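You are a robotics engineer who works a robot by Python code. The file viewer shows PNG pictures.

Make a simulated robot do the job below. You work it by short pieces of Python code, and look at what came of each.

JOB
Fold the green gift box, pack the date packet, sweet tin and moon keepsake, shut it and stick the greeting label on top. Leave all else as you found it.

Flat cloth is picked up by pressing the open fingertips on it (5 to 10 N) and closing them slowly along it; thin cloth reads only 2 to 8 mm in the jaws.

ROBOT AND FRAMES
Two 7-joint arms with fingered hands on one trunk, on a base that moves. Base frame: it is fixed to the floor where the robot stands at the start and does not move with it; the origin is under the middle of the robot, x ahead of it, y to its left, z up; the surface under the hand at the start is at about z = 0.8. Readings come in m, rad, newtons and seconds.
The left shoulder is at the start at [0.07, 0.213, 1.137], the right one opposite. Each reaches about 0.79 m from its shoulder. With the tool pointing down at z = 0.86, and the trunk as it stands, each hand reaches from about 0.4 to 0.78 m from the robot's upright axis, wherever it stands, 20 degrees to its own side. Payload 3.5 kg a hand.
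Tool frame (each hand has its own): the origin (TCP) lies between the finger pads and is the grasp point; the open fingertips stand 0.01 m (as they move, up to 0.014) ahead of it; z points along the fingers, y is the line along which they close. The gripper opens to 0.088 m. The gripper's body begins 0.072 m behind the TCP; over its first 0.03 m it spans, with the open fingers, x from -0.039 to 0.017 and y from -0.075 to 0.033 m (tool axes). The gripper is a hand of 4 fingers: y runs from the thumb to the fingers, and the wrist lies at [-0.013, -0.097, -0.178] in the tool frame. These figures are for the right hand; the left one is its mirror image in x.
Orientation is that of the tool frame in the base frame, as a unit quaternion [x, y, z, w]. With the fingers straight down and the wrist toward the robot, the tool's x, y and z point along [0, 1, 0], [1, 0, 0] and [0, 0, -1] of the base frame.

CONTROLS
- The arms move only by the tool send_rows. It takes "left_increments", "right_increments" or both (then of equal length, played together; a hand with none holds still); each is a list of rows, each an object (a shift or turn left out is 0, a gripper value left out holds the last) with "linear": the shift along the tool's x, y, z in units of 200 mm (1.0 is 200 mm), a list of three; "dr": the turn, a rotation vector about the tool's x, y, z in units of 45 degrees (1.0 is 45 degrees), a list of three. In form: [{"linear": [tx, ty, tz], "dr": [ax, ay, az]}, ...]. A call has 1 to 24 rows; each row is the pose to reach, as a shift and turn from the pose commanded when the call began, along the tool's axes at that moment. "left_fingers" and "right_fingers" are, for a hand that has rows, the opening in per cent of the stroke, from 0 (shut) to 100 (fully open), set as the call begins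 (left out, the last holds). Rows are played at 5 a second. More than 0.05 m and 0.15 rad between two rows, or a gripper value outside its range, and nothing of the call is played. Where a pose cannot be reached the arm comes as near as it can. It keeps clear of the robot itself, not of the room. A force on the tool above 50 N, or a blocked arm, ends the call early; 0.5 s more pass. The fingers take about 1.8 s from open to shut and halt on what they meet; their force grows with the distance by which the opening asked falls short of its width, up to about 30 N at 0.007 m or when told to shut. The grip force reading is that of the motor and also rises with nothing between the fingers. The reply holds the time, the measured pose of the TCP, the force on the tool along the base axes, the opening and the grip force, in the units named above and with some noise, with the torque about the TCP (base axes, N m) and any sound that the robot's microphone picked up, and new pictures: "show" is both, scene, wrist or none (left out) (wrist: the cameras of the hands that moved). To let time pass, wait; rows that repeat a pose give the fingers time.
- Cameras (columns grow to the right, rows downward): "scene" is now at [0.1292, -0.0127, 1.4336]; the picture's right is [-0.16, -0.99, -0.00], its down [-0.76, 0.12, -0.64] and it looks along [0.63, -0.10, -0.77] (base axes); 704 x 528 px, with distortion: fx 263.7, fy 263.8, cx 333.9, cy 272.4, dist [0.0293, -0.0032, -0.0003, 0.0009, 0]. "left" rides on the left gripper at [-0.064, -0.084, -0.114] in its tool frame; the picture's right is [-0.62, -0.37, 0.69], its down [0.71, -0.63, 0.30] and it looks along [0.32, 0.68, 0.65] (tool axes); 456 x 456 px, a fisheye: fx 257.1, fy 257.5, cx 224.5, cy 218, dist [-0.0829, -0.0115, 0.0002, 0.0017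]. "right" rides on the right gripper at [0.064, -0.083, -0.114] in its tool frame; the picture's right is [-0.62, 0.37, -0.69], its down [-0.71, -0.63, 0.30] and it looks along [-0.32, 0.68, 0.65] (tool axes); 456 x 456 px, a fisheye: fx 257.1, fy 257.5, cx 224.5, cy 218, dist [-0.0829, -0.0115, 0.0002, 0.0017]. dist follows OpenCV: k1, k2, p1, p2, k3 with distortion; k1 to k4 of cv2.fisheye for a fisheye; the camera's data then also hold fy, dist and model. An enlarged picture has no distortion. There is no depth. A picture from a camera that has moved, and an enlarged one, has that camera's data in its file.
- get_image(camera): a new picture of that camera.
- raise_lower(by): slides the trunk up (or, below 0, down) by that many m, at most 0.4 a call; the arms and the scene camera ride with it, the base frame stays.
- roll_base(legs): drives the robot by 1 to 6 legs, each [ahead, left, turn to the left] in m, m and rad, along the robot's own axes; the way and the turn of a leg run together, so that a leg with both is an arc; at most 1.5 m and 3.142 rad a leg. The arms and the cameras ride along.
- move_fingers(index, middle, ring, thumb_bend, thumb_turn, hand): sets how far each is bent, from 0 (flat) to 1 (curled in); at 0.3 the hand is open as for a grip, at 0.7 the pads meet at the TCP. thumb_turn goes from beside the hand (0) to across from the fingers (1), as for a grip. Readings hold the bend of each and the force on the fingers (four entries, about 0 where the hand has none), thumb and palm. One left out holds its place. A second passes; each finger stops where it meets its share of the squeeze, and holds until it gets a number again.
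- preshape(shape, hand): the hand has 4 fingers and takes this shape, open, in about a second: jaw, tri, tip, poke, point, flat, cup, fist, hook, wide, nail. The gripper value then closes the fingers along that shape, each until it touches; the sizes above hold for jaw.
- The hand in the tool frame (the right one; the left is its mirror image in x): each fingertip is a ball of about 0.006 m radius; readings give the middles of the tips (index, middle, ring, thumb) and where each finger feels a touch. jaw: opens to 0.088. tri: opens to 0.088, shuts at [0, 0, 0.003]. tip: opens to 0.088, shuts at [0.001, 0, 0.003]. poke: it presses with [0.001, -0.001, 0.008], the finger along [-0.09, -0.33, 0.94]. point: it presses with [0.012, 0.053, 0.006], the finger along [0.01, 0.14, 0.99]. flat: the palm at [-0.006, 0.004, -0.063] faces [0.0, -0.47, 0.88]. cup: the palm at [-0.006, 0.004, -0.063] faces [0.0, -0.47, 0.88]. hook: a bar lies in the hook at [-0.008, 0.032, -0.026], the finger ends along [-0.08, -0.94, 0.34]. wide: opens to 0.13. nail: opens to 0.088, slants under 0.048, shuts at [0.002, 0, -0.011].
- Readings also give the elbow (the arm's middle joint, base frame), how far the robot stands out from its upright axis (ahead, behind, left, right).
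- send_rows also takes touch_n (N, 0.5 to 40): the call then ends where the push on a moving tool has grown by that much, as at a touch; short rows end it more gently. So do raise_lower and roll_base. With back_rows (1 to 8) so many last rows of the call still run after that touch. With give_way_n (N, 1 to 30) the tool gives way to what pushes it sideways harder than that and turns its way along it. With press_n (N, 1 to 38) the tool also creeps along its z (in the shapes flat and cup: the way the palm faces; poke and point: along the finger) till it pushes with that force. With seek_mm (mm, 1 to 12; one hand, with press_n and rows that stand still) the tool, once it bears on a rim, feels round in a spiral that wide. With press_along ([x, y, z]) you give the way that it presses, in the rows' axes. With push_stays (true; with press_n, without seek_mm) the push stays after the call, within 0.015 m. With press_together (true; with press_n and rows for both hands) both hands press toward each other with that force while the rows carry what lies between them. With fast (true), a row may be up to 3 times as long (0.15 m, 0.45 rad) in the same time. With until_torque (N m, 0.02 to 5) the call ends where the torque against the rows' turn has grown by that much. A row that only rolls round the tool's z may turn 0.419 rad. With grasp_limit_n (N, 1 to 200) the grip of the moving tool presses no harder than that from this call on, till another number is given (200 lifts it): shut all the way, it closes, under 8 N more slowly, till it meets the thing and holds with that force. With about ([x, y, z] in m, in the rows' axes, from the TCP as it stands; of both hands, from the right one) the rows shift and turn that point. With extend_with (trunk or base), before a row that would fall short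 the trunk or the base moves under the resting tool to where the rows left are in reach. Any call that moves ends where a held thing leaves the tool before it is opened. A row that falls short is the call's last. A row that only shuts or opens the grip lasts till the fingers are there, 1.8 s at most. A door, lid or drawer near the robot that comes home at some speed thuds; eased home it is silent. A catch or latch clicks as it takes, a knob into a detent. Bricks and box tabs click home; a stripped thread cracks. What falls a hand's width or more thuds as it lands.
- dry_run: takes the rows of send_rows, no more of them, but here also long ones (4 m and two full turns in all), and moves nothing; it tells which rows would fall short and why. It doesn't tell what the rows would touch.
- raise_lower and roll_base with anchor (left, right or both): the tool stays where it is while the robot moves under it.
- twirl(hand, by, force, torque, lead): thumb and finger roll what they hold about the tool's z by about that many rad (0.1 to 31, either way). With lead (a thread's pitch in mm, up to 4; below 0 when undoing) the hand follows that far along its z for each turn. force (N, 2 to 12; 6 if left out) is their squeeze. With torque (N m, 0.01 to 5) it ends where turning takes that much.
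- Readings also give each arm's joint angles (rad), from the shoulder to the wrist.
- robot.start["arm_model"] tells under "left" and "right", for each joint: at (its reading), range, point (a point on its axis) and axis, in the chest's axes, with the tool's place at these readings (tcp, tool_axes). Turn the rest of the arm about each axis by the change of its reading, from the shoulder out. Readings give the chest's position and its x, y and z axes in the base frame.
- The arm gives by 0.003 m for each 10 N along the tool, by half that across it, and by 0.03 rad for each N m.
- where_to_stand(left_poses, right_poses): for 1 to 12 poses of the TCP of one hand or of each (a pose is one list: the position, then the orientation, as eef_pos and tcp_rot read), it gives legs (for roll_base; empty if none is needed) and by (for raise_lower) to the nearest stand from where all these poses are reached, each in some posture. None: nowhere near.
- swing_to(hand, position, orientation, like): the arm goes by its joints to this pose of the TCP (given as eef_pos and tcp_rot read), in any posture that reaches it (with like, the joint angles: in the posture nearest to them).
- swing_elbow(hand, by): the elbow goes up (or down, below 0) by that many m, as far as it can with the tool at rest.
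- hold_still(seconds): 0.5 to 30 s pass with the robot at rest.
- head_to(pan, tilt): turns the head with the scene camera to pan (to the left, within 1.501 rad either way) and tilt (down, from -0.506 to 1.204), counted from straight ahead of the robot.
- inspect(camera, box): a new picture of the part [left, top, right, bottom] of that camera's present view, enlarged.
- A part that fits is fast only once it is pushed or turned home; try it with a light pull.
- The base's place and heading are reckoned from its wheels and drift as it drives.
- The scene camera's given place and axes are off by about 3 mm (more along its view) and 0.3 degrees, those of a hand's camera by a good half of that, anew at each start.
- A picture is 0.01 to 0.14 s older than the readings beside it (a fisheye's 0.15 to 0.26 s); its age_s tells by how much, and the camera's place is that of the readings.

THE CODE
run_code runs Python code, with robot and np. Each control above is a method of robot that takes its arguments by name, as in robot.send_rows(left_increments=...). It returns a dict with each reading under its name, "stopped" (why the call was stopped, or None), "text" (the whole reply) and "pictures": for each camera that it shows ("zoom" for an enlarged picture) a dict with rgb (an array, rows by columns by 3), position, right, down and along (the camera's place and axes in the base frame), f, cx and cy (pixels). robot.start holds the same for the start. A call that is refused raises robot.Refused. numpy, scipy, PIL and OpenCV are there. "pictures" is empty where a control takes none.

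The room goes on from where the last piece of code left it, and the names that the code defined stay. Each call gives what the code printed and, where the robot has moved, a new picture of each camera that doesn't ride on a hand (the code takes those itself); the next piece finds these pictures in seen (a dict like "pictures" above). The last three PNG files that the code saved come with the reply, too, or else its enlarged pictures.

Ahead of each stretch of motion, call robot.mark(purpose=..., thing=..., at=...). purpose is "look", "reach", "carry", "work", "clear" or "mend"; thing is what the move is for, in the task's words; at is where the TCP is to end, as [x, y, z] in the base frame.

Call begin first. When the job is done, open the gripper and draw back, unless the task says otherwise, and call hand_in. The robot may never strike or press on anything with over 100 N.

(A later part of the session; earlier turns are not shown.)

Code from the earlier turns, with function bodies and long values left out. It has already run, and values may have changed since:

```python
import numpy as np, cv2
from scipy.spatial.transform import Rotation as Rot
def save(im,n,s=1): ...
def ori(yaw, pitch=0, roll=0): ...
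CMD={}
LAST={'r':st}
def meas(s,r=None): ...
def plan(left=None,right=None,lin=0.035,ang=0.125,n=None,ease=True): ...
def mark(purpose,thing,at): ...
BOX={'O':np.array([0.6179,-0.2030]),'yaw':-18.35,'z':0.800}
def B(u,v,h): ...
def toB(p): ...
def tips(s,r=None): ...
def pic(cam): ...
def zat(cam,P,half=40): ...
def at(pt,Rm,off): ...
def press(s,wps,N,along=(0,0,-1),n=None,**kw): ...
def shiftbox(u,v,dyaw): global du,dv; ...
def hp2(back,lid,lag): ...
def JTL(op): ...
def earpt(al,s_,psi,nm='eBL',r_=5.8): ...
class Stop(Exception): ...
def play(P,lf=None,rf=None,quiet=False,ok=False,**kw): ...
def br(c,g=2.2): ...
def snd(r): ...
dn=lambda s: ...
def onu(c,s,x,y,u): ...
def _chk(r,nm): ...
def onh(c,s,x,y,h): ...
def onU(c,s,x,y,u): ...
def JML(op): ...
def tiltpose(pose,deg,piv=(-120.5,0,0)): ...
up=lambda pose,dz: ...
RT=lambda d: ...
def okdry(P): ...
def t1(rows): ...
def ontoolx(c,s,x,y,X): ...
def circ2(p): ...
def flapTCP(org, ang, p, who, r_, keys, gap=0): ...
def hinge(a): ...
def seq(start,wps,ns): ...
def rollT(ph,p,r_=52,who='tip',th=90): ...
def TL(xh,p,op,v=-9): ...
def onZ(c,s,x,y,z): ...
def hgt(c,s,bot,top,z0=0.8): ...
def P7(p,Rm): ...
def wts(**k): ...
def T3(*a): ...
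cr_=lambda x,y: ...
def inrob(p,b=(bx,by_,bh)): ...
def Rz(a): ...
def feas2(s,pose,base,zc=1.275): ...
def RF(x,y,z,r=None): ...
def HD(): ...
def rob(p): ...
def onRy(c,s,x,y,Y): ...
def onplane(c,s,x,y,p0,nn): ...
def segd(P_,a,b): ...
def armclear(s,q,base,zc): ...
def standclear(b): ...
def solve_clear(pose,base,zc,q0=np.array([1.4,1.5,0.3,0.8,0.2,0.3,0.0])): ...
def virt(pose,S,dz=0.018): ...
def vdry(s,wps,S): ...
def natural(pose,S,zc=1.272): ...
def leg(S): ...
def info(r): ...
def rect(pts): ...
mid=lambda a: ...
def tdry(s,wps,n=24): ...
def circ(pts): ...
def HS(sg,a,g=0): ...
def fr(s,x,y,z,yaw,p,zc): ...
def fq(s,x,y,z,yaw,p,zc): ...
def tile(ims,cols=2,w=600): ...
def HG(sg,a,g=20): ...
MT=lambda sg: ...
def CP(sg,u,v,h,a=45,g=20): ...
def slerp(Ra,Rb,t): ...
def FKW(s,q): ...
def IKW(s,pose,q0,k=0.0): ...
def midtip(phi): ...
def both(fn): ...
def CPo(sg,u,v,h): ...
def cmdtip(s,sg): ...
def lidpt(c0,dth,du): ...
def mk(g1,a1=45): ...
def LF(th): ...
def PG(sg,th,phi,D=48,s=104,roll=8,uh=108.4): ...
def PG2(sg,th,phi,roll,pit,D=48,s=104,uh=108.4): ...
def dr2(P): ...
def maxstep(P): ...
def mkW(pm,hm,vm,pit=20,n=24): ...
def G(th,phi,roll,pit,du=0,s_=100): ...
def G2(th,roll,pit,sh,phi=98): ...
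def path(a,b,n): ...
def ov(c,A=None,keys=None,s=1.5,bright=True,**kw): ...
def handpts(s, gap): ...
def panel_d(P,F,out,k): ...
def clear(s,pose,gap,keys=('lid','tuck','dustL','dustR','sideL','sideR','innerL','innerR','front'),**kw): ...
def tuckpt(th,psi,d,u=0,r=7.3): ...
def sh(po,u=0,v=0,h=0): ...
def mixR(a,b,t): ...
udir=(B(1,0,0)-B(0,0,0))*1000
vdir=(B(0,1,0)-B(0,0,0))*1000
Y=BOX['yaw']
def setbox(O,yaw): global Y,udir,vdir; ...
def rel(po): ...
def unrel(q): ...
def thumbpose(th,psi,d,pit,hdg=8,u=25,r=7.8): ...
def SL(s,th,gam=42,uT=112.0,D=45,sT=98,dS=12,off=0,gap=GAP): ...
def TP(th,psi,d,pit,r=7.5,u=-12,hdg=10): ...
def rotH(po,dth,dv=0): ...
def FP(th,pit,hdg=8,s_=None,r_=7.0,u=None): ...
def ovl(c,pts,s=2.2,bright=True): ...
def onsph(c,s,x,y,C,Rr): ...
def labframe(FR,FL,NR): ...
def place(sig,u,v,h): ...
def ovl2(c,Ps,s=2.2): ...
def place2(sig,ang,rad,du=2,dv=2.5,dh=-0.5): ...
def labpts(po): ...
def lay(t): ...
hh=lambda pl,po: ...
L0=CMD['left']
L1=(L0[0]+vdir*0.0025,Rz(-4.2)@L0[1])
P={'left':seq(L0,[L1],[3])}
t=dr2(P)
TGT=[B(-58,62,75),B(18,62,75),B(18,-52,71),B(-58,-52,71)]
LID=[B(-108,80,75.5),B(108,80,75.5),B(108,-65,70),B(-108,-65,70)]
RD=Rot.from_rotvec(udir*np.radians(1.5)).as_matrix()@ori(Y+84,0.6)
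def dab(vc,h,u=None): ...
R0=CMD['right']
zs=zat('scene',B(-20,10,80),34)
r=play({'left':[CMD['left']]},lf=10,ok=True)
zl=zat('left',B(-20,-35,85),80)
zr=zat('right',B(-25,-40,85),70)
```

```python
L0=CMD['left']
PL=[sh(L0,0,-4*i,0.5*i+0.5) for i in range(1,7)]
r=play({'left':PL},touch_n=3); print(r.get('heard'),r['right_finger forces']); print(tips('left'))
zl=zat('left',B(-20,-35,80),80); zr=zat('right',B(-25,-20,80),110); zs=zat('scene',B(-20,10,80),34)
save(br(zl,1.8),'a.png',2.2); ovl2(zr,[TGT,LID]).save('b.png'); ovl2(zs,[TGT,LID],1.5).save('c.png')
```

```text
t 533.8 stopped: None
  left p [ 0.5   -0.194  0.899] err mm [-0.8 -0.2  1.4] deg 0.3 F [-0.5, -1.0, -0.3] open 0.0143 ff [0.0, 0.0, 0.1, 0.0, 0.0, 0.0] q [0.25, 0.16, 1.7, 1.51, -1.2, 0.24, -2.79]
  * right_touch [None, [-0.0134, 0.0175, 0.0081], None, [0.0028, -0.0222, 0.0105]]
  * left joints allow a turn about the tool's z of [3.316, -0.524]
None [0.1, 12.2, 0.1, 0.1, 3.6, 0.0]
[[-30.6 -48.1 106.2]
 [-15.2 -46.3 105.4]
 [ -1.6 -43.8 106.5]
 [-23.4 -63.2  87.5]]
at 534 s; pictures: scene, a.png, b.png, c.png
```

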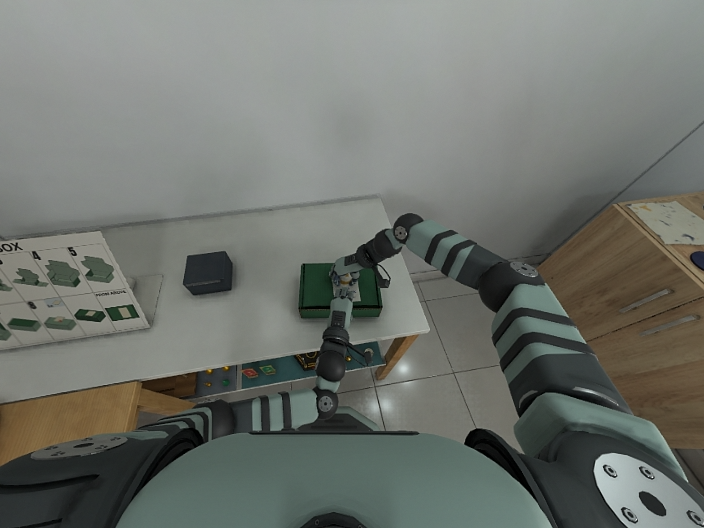

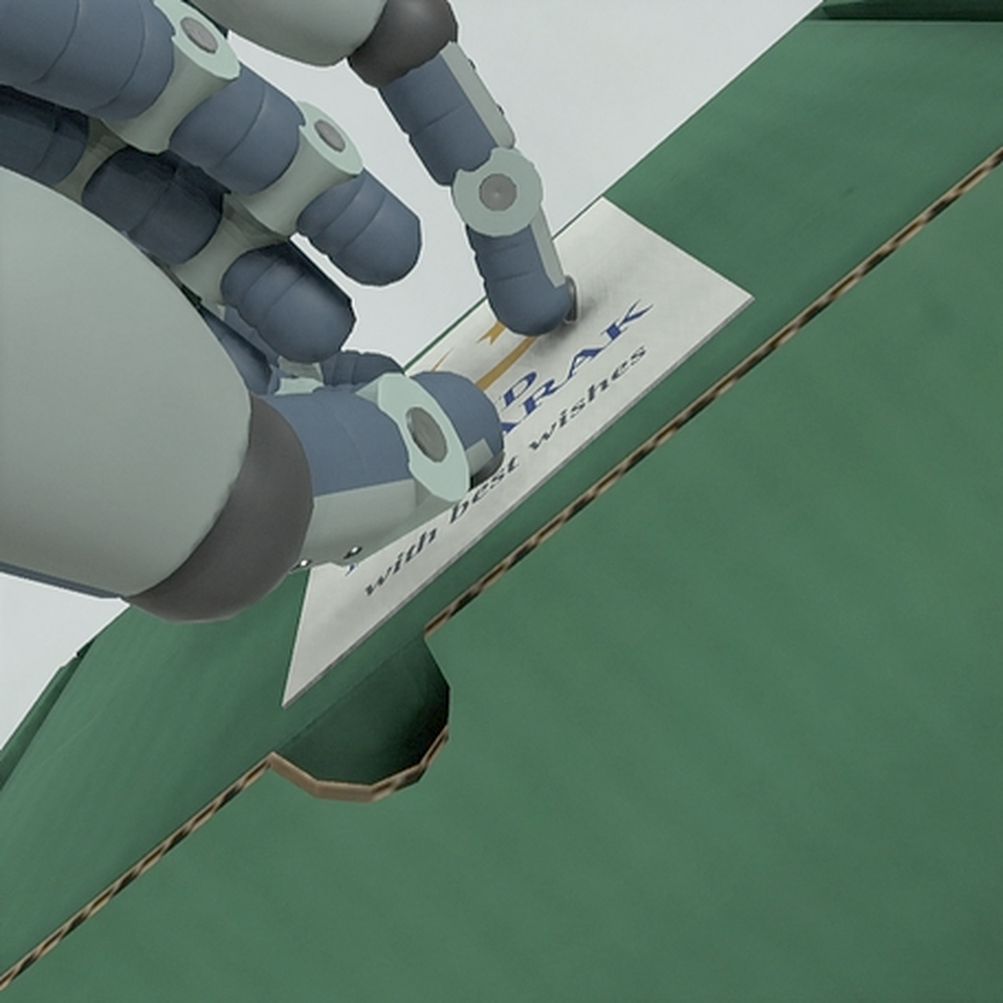

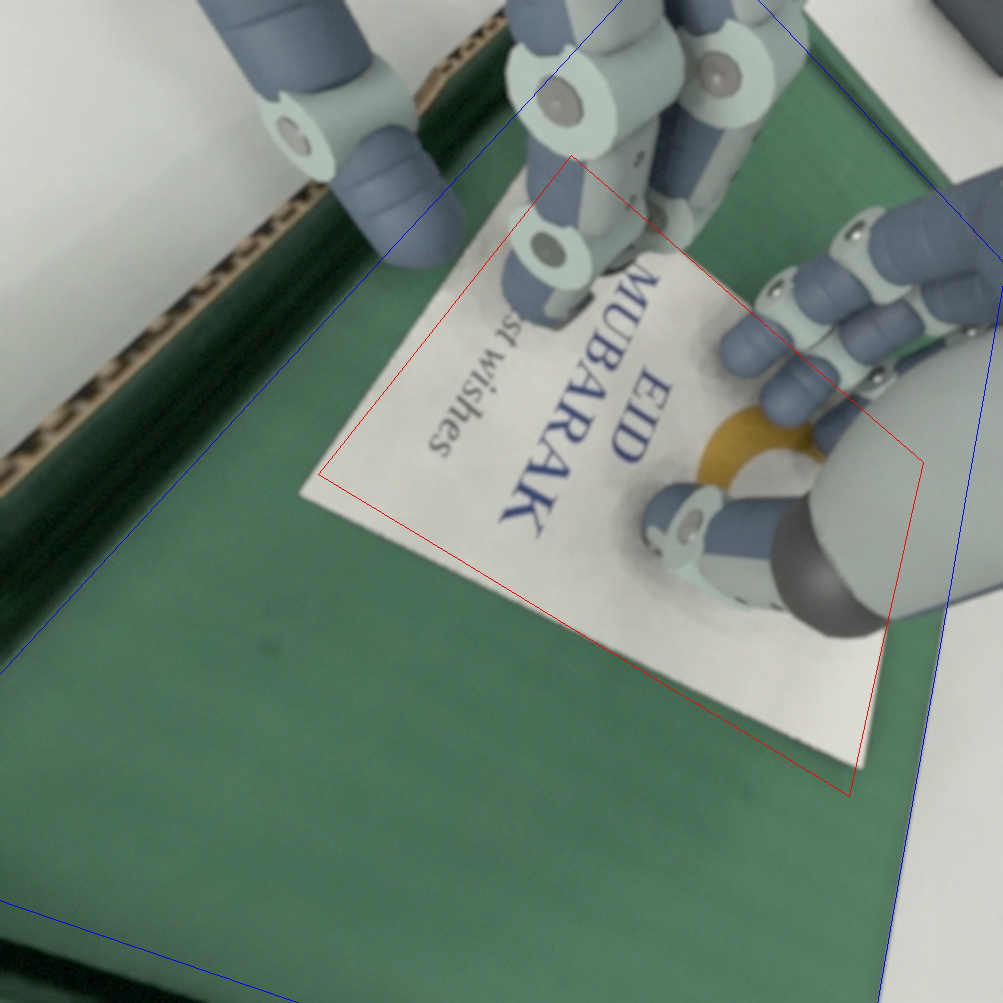

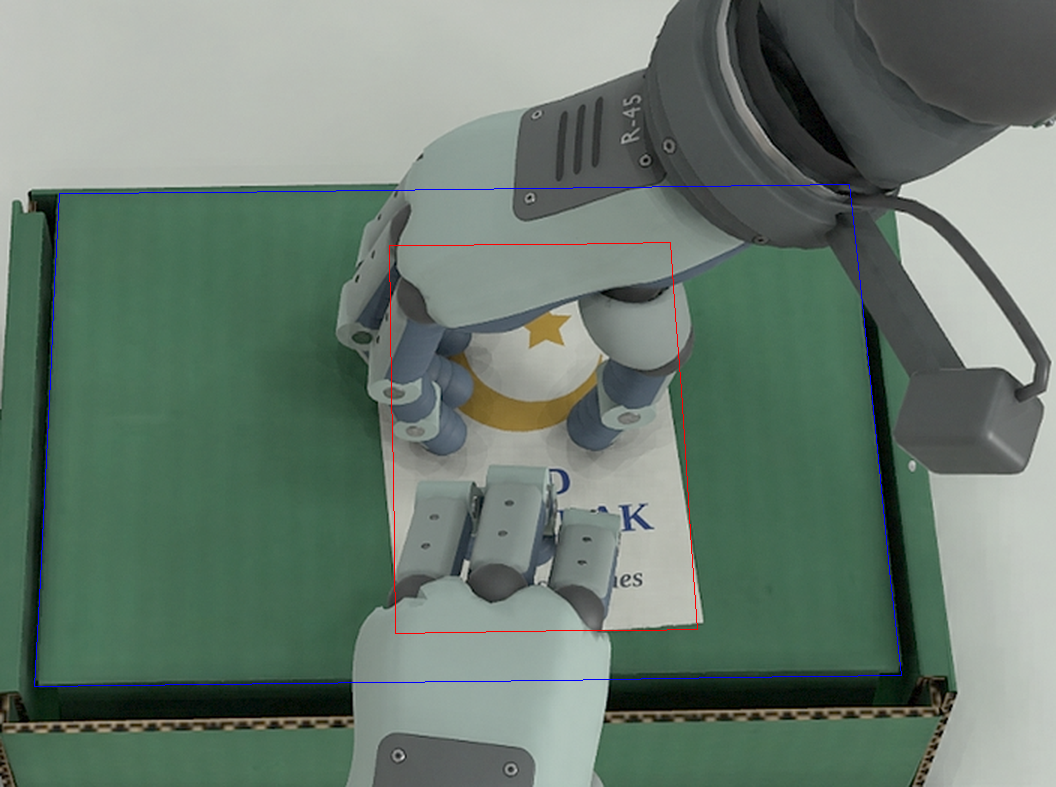

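```python
L0=CMD['left']; R0=CMD['right']
print(toB(L0[0]),toB(R0[0]))
for Lend in [(np.array([0.50,0.03,0.99]),ori(-35,45)),(np.array([0.48,0.05,1.0]),ori(-30,45)),(np.array([0.50,0.05,1.0]),ori(-45,45))]:
    w=[sh(L0,0,-10,18),sh(L0,25,-22,45),Lend]
    P=plan(left=w,lin=0.03)
    print(len(P['left']),[hh(p,R0) for p in P['left']]); print(dr2(P))
print(LAST.keys() if isinstance(LAST,dict) else type(LAST))
```

```text
[-23.154 -56.615  97.229] [-15.233   4.093  78.9  ]
10 [42, 49, 59, 72, 90, 113, 138, 164, 185, 196]
every row is in reach
11 [42, 49, 60, 74, 92, 115, 139, 165, 191, 213, 224]
every row is in reach
11 [42, 49, 58, 71, 88, 110, 134, 159, 185, 207, 218]
every row is in reach
dict_keys(['r'])
at 534 s; pictures: scene
```

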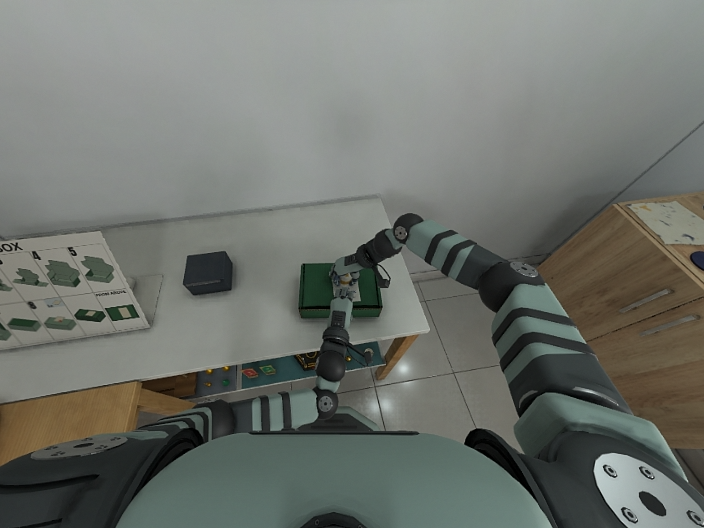

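```python
r=LAST['r']; print({k:np.round(v,3) for k,v in r.items() if 'elbow' in k})
Lend=(np.array([0.50,0.03,0.99]),ori(-35,45))
mark('clear','greeting label',Lend[0])
P=plan(left=[sh(L0,0,-10,18),sh(L0,25,-22,45),Lend],lin=0.03)
r=play(P,ok=True)
print(r['stopped'],r.get('heard'),{k:np.round(v,3) for k,v in r.items() if 'elbow' in k or k.endswith('_force')})
```

```text
{'left_elbow': array([0.286, 0.16 , 0.99 ]), 'right_elbow': array([ 0.308, -0.397,  1.172])}
t 537.1 stopped: None
  left p [0.5   0.03  0.991] err mm [0.  0.3 0.6] deg 0.5 F [0.6, -0.3, 1.0] open 0.0143 ff [0.0, 0.0, 0.0, 0.0, 0.0, 0.0] q [0.26, 1.15, 1.62, 2.38, -1.09, 0.29, -2.71]
  * right_touch [None, [-0.0117, 0.0164, 0.0091], None, [0.0037, -0.0227, 0.0098]]
  * left joints allow a turn about the tool's z of [1.396, -0.873]
None None {'left_force': array([ 0.6, -0.3,  1. ]), 'left_gripper_force': np.float64(0.1), 'left_elbow': array([0.321, 0.402, 1.136]), 'right_force': array([-2.6, -4.2, 16.6]), 'right_gripper_force': np.float64(0.0), 'right_elbow': array([ 0.308, -0.396,  1.174])}
at 537 s; pictures: scene
```

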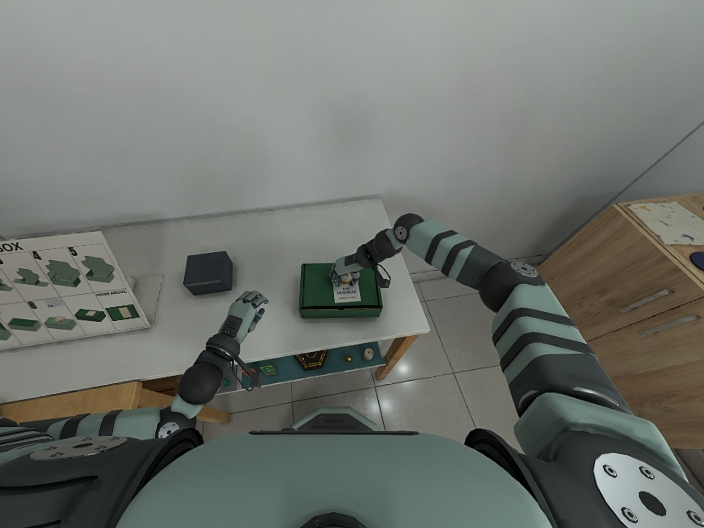

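```python
z=zat('scene',B(-15,0,73),45); save(z,'a.png')
c=pic('right'); save(c,'b.png',2)
z2=zat('left',B(-15,0,73),70); save(z2,'c.png')
w=[sh(R0,0,-1,9),dab(-14,96),dab(-31,92),dab(-31,84)]
P=plan(right=w,lin=0.012); print(len(P['right']),dr2(P))
for p in P['right']: print(np.round(toB(p[0]),1))
```

```text
7 every row is in reach
[-15.2   3.5  84.5]
[-15.7  -3.1  90.8]
[-16.3 -12.3  95.1]
[-16.9 -21.8  97.5]
[-17.6 -31.7  95.1]
[-17.9 -35.9  90.2]
[-17.9 -35.9  86.2]
at 537 s; pictures: scene, a.png, b.png, c.png
```

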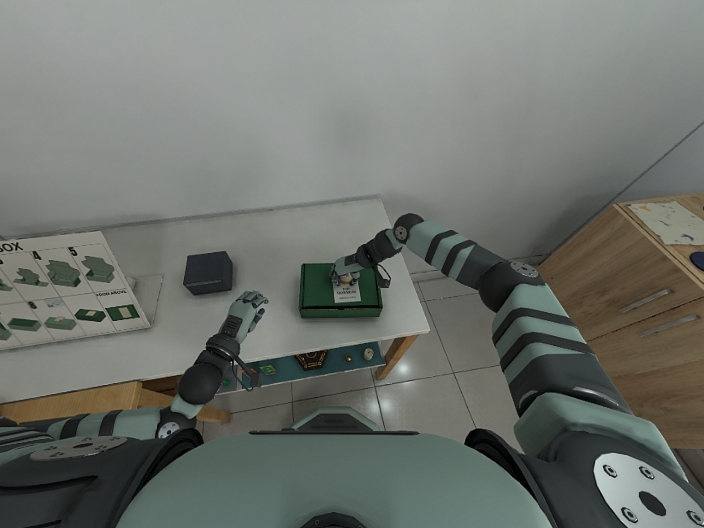

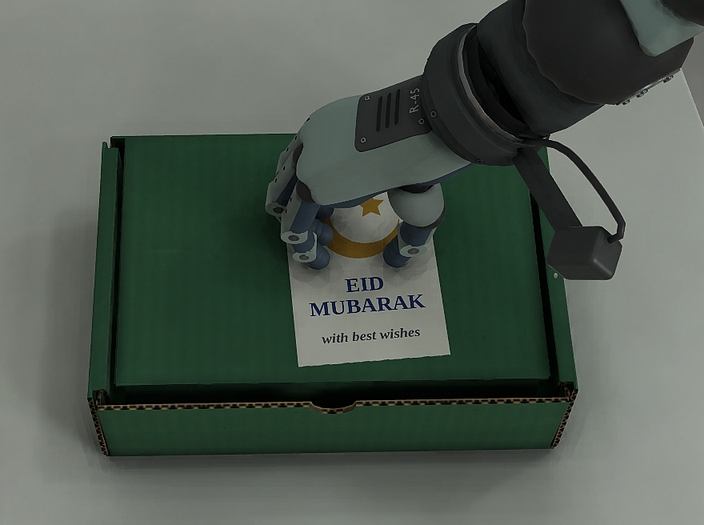

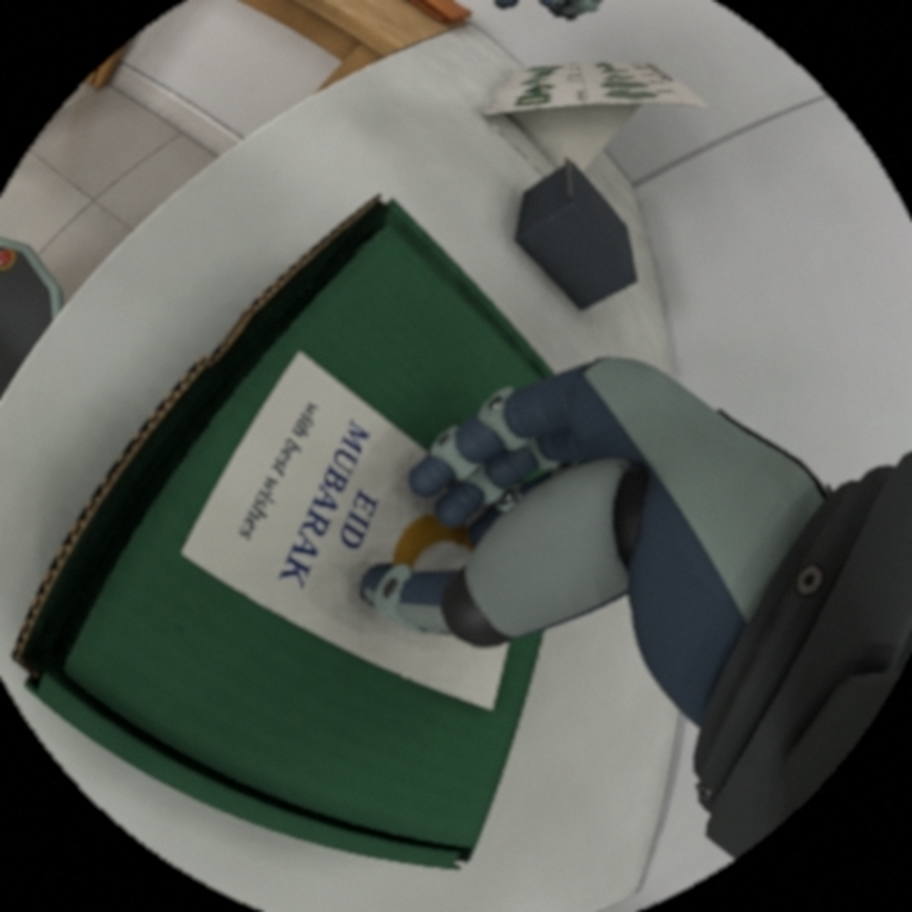

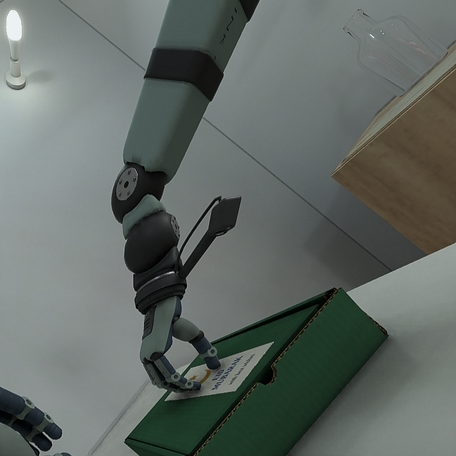

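```python
mark('work','greeting label',dab(-31,78)[0])
r=play(P,ok=True); print(r['stopped'],r.get('heard'))
if not r['stopped']:
    r=press('right',[CMD['right']],14,n=4,ok=True); print(r['stopped'],r.get('heard')); print(toB(meas('right')[0]))
z=zat('scene',B(-15,0,73),45); save(z,'a.png')
c=pic('right'); save(c,'b.png',2)
z2=zat('left',B(-15,0,73),45); save(z2,'c.png',2)
```

```text
t 539.6 stopped: None
  right p [ 0.52  -0.195  0.883] err mm [-2.  -0.2 -3.3] deg 0.9 F [0.3, 0.8, 1.5] open 0.0261 ff [0.0, 1.4, 0.1, 0.1, 0.1, 0.0] q [1.14, 0.5, 1.69, 1.39, 0.92, -0.07, -2.27]
  * right_touch [None, [-0.0123, 0.0179, 0.0102], None, None]
  * right joints allow a turn about the tool's z of [2.269, -2.269]
None None
t 540.5 stopped: None
  right p [ 0.521 -0.193  0.883] err mm [-0.9  1.2 -3.1] deg 0.8 F [-2.8, -0.6, 15.3] open 0.0273 ff [3.0, 2.2, 0.0, 0.1, 9.9, 0.1] q [1.14, 0.49, 1.68, 1.37, 0.91, -0.08, -2.28]
  * left_mean force [-0.3, -0.21, -0.08]
  * right_mean force [-1.3, 0.51, 9.94]
  * right_touch [[0.0033, 0.0209, 0.0097], [-0.0132, 0.0156, 0.0096], None, [0.0007, -0.0216, 0.0105]]
  * right joints allow a turn about the tool's z of [2.443, -2.269]
None None
[-16.968 -37.149  83.1  ]
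at 541 s; pictures: scene, a.png, b.png, c.png
```

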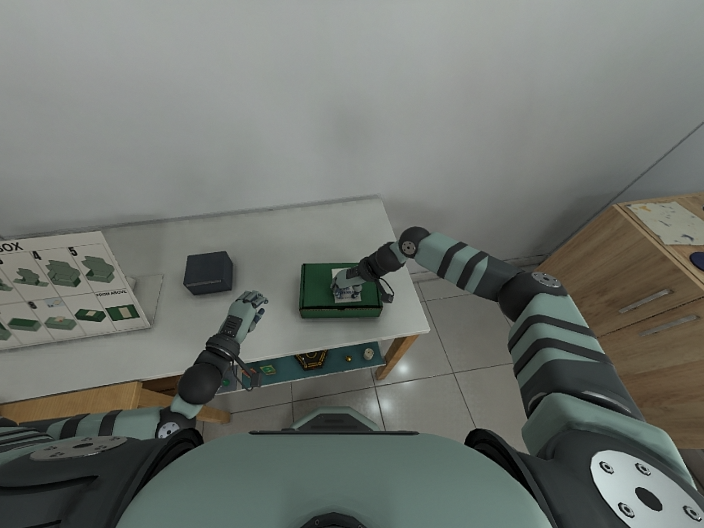

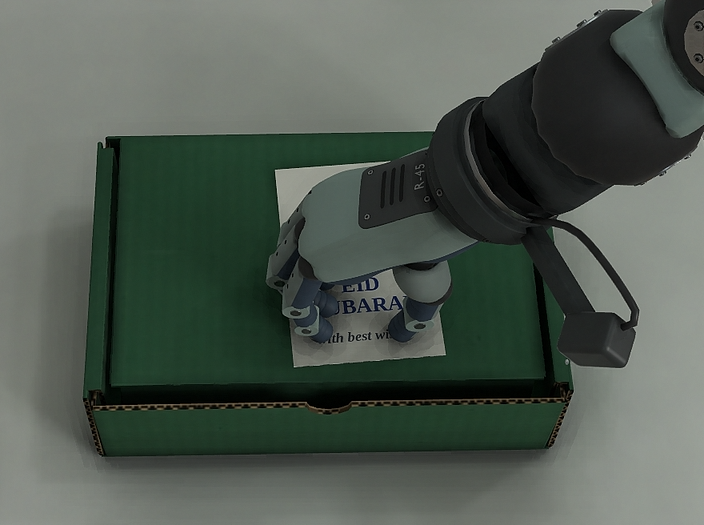

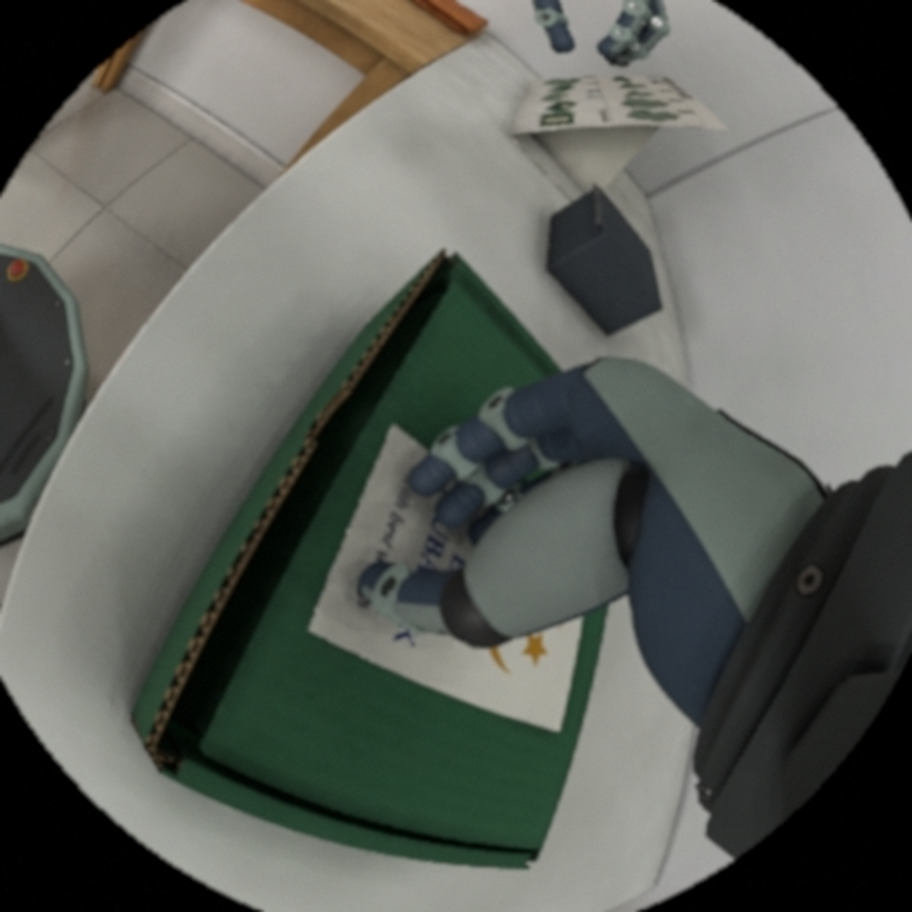

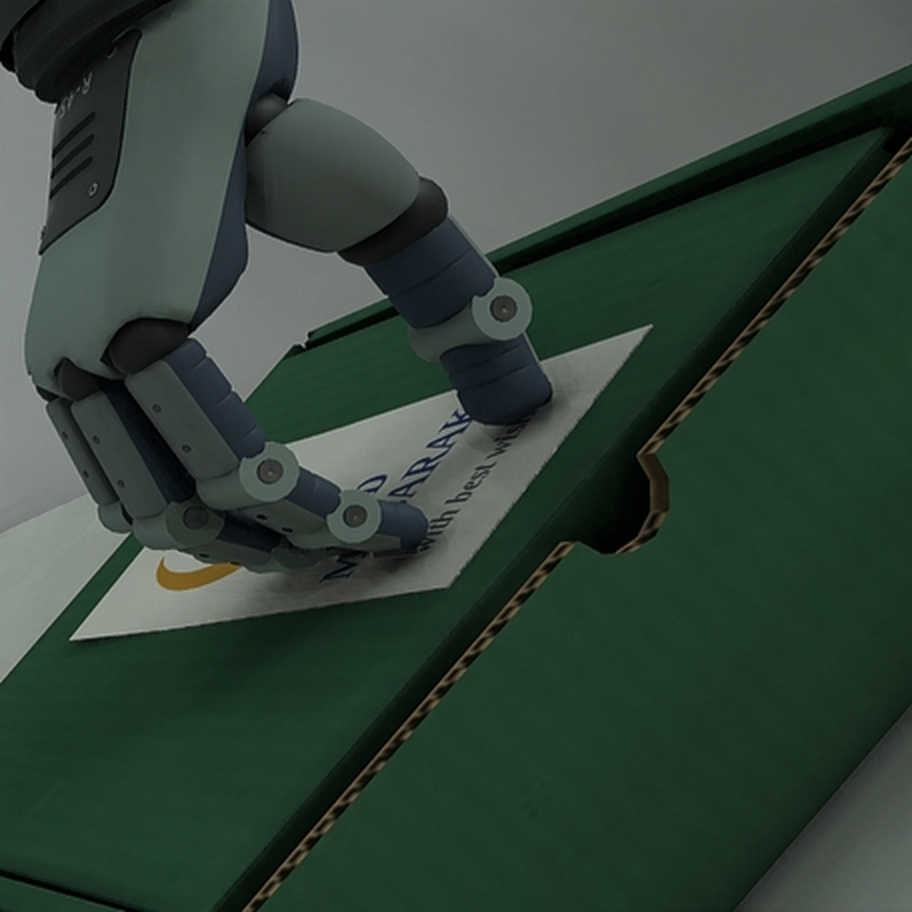

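```python
Rx=lambda d: Rot.from_euler('x',d,degrees=True).as_matrix()
p0,R_=CMD['right']
r=press('right',[(p0,R_@Rx(3))],16,n=4,ok=True); print(r['stopped'],r.get('heard'),toB(meas('right')[0]))
tl=lambda po:(po[0],po[1]@Rx(2))
R0=CMD['right']
w=[sh(R0,0,0,9),tl(dab(-10,97)),tl(dab(25,97)),tl(dab(41,94)),tl(dab(41,86))]
P=plan(right=w,lin=0.016); print(len(P['right']),dr2(P))
for p in P['right']: print(np.round(toB(p[0]),1))
```

```text
t 541.8 stopped: None
  right p [ 0.522 -0.192  0.884] err mm [-0.1  2.3  5.1] deg 0.4 F [-2.1, 0.7, 17.0] open 0.0244 ff [8.5, 8.5, 0.1, 0.0, 0.0, 0.0] q [1.16, 0.46, 1.67, 1.36, 0.94, -0.06, -2.26]
  * right_touch [[0.0031, 0.0185, 0.0098], [-0.0128, 0.0141, 0.0091], None, None]
  * right joints allow a turn about the tool's z of [2.269, -1.745]
None None [-15.685 -36.698  83.6  ]
8 every row is in reach
[-17.9 -35.9  86. ]
[-17.2 -25.2  93.4]
[-16.4 -13.   99.2]
[-15.5   0.6  99.2]
[-14.6  14.3  99.2]
[-13.7  27.8  97.7]
[-13.1  36.1  93.6]
[-13.1  36.1  88.2]
at 542 s; pictures: scene
```

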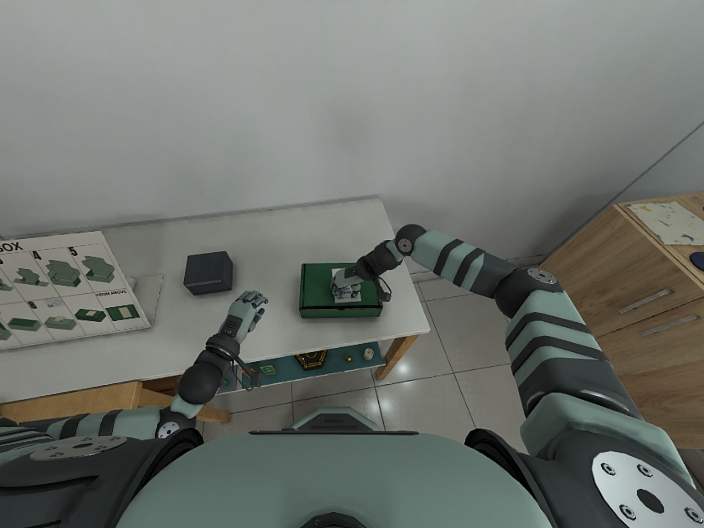

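```python
tl=lambda po,d=0.5:(po[0],po[1]@Rx(d))
w=[sh(R0,0,0,15),tl(dab(-10,99)),tl(dab(25,99)),tl(dab(41,95)),tl(dab(41,86))]
P=plan(right=w,lin=0.016)
mark('work','greeting label',dab(41,82)[0])
r=play(P,ok=True); print(r['stopped'],r.get('heard'))
if not r['stopped']:
    r=press('right',[CMD['right']],16,n=6,ok=True); print(r['stopped'],r.get('heard')); print(toB(meas('right')[0]))
z=zat('scene',B(-15,0,73),45); save(z,'a.png')
c=pic('right'); save(c,'b.png',2)
z2=zat('left',B(-15,0,73),45); save(z2,'c.png',2)
```

```text
t 543.9 stopped: None
  right p [ 0.592 -0.21   0.886] err mm [-0.7  0.7 -1.8] deg 0.5 F [0.3, 0.2, 3.5] open 0.0268 ff [0.0, 4.0, 0.0, 0.0, 0.0, 0.1] q [1.28, 0.25, 1.55, 0.86, 0.92, -0.35, -2.4]
  * right_touch [None, [-0.0122, 0.0169, 0.0088], None, None]
  * right joints allow a turn about the tool's z of [2.967, -0.175]
None None
t 545.6 stopped: None
  right p [ 0.592 -0.207  0.885] err mm [-0.1  3.1 -3.2] deg 0.3 F [-0.8, 0.4, 15.8] open 0.0243 ff [6.7, 9.0, 0.1, 0.0, 0.5, 0.1] q [1.28, 0.23, 1.54, 0.84, 0.9, -0.36, -2.41]
  * left_mean force [-0.07, 0.03, -0.1]
  * right_mean force [-1.76, 0.5, 13.99]
  * right_touch [[0.0054, 0.0199, 0.0098], [-0.0119, 0.0165, 0.0092], None, [0.0032, -0.0232, 0.0103]]
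  * right joints allow a turn about the tool's z of [2.967, -0.175]
None None
[-10.149  35.133  85.   ]
at 546 s; pictures: scene, a.png, b.png, c.png
```

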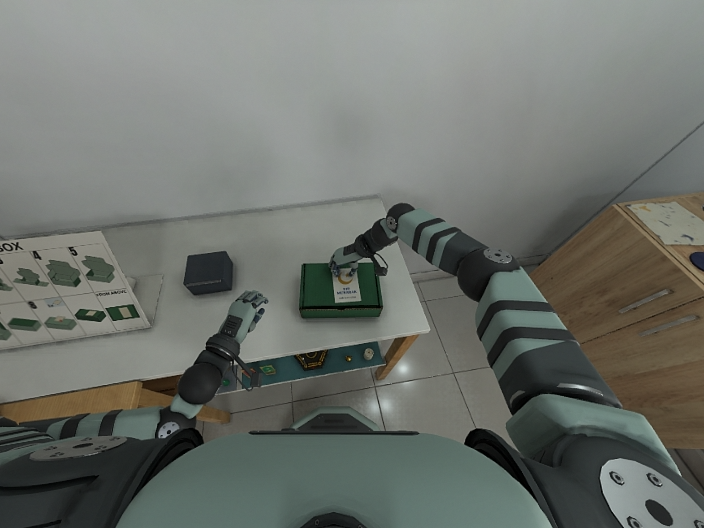

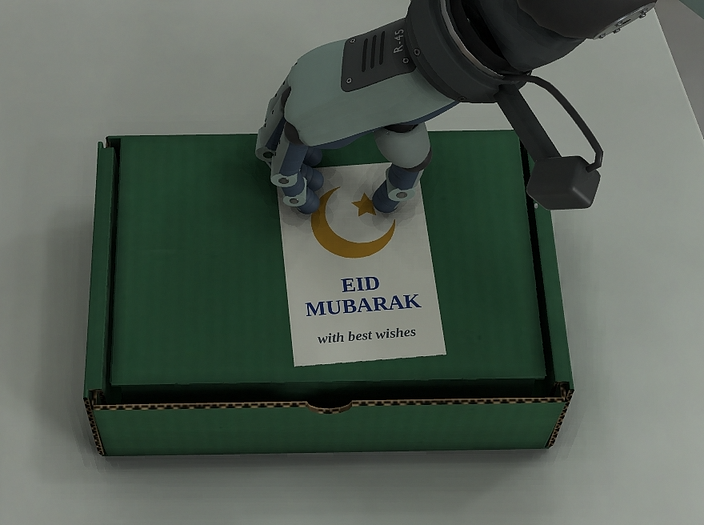

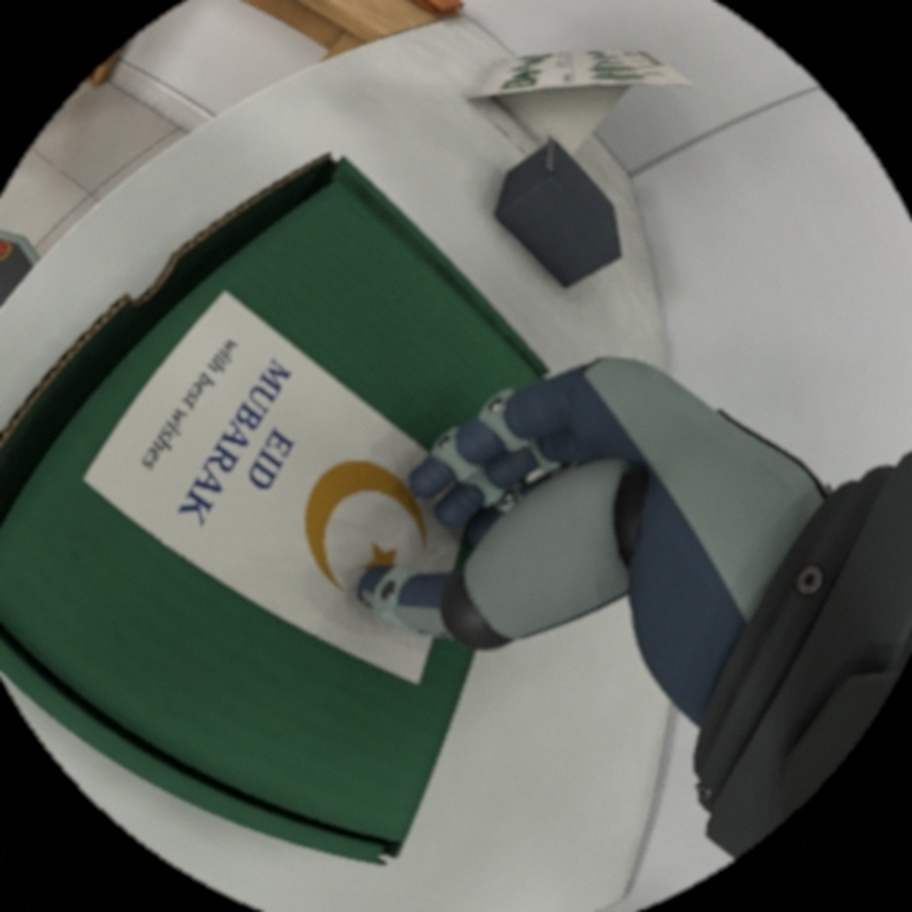

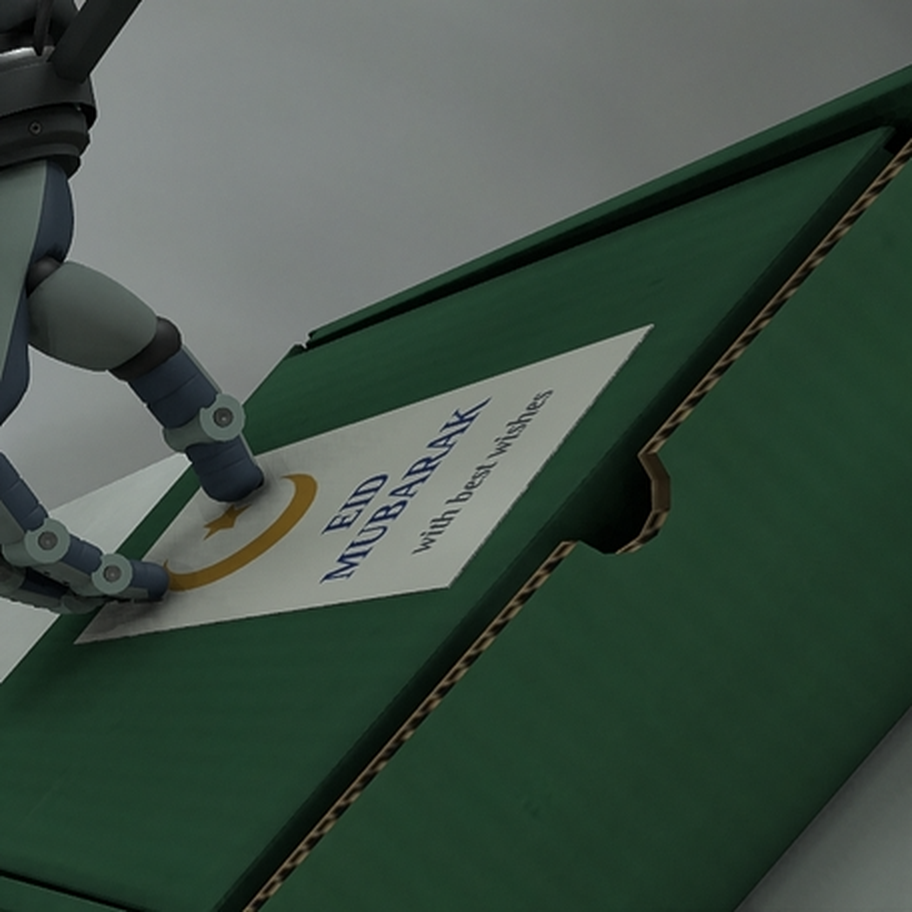

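```python
p0,R_=CMD['right']
r=press('right',[(p0+vdir*0.002-udir*0.002,R_@Rx(-3.5))],16,n=5,ok=True); print(r['stopped'],r.get('heard'),toB(meas('right')[0]))
z=zat('scene',B(-15,0,73),45); save(z,'a.png')
z2=zat('left',B(-15,0,73),45); save(z2,'c.png',2)
R0=CMD['right']
for Rend in [(B(-150,-10,200),ori(Y+60,15)),(B(-170,-30,190),ori(Y+45,20)),(B(-170,20,190),RD)]:
    w=[sh(R0,0,0,16),sh(R0,-12,-6,50),Rend]
    P=plan(right=w,lin=0.028); print(len(P['right']),dr2(P),Rend[0])
```

```text
t 547.1 stopped: None
  right p [ 0.593 -0.211  0.885] err mm [-0.9  1.5  4.7] deg 0.6 F [-3.9, 0.3, 14.2] open 0.0269 ff [0.0, 6.0, 0.1, 0.0, 8.2, 0.1] q [1.26, 0.26, 1.55, 0.84, 0.88, -0.41, -2.43]
  * right_touch [None, [-0.0126, 0.0188, 0.01], None, [0.0017, -0.0198, 0.0089]]
  * right joints allow a turn about the tool's z of [2.967, -0.349]
None None [-13.933  36.788  85.   ]
9 every row is in reach [ 0.509 -0.328  1.   ]
10 every row is in reach [ 0.484 -0.342  0.99 ]
9 every row is in reach [ 0.532 -0.356  0.99 ]
at 547 s; pictures: scene, a.png, c.png
```

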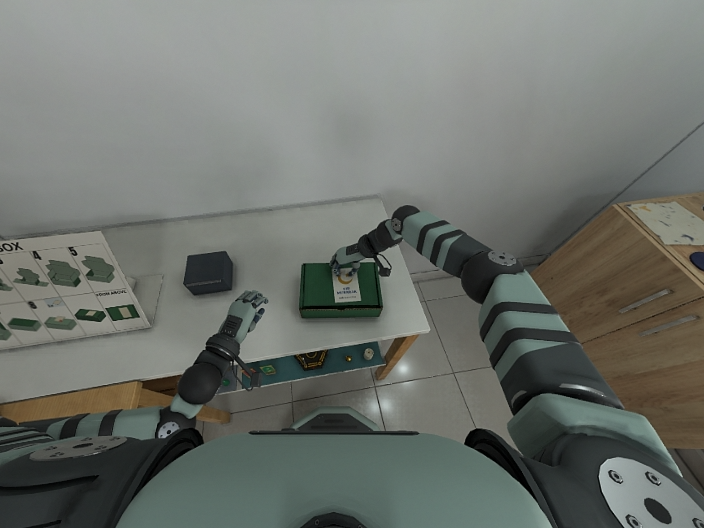

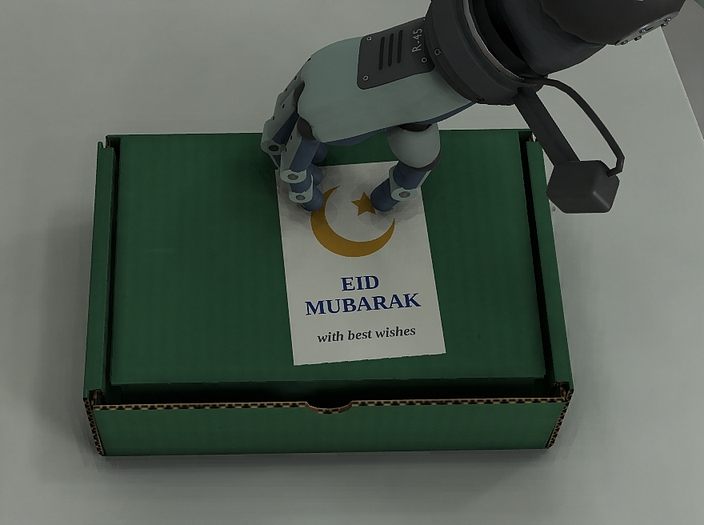

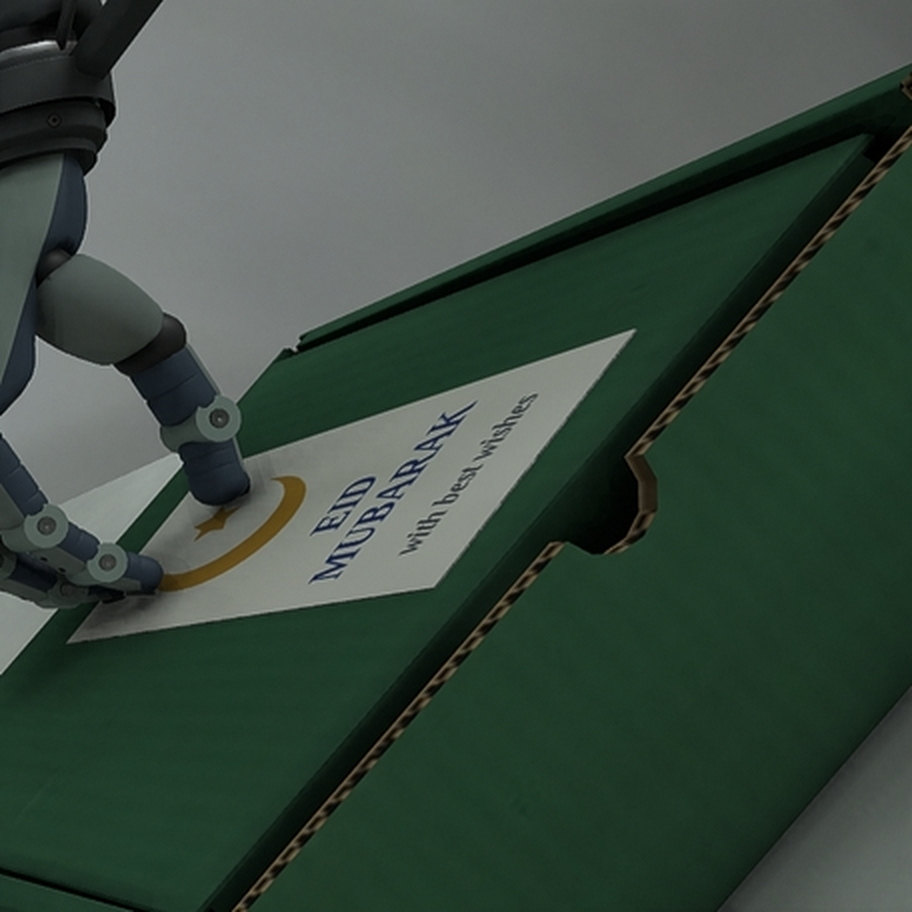

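```python
Rend=(B(-140,-20,200),ori(Y+60,15))
P=plan(right=[sh(R0,0,0,18),sh(R0,-10,-6,50),Rend],lin=0.028)
rows=P['right']; print([np.round(toB(p[0])) for p in rows[:4]])
mark('clear','greeting label',Rend[0])
r=play({'right':rows[:2]},ok=True); print(r['stopped'],r.get('heard'))
if not r['stopped']:
    r=play({'right':rows[2:],'left':[CMD['left']]*len(rows[2:])},lf=100,rf=100,ok=True); print(r['stopped'],r.get('heard'))
z=zat('scene',B(-15,0,73),45); save(z,'a.png')
z1=zat('right',B(-15,0,60),130); save(z1,'b.png',2)
z2=zat('left',B(-15,0,60),70); save(z2,'c.png',2)
```

```text
[array([-15.,  38.,  95.]), array([-21.,  34., 119.]), array([-35.,  28., 137.]), array([-55.,  18., 149.])]
t 548.1 stopped: None
  right p [ 0.588 -0.217  0.915] err mm [-0.   0.3 -3.8] deg 1.0 F [0.3, -0.4, -0.7] open 0.0262 ff [0.1, 0.0, 0.0, 0.0, 0.1, 0.0] q [1.3, 0.34, 1.59, 1.0, 0.92, -0.36, -2.36]
  * right joints allow a turn about the tool's z of [2.094, -0.698]
None None
t 550.7 stopped: None
  right p [ 0.501 -0.315  0.999] err mm [-0.8  0.8 -1.3] deg 0.9 F [1.0, -0.5, -0.8] open 0.0821 ff [0.0, 0.0, 0.1, 0.0, 0.0, 0.1] q [1.11, 1.07, 1.88, 1.85, 0.7, -0.09, -1.96]
  left p [0.5   0.029 0.991] err mm [-0.2 -1.1  0.5] deg 0.5 F [-0.3, 0.3, 0.7] open 0.1301 ff [0.0, 0.0, 0.0, 0.0, 0.1, 0.1] q [0.26, 1.16, 1.62, 2.4, -1.1, 0.29, -2.72]
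  * left joints allow a turn about the tool's z of [1.396, -0.873]
  * right joints allow a turn about the tool's z of [1.222, -2.618]
None None
at 551 s; pictures: scene, a.png, b.png, c.png
```

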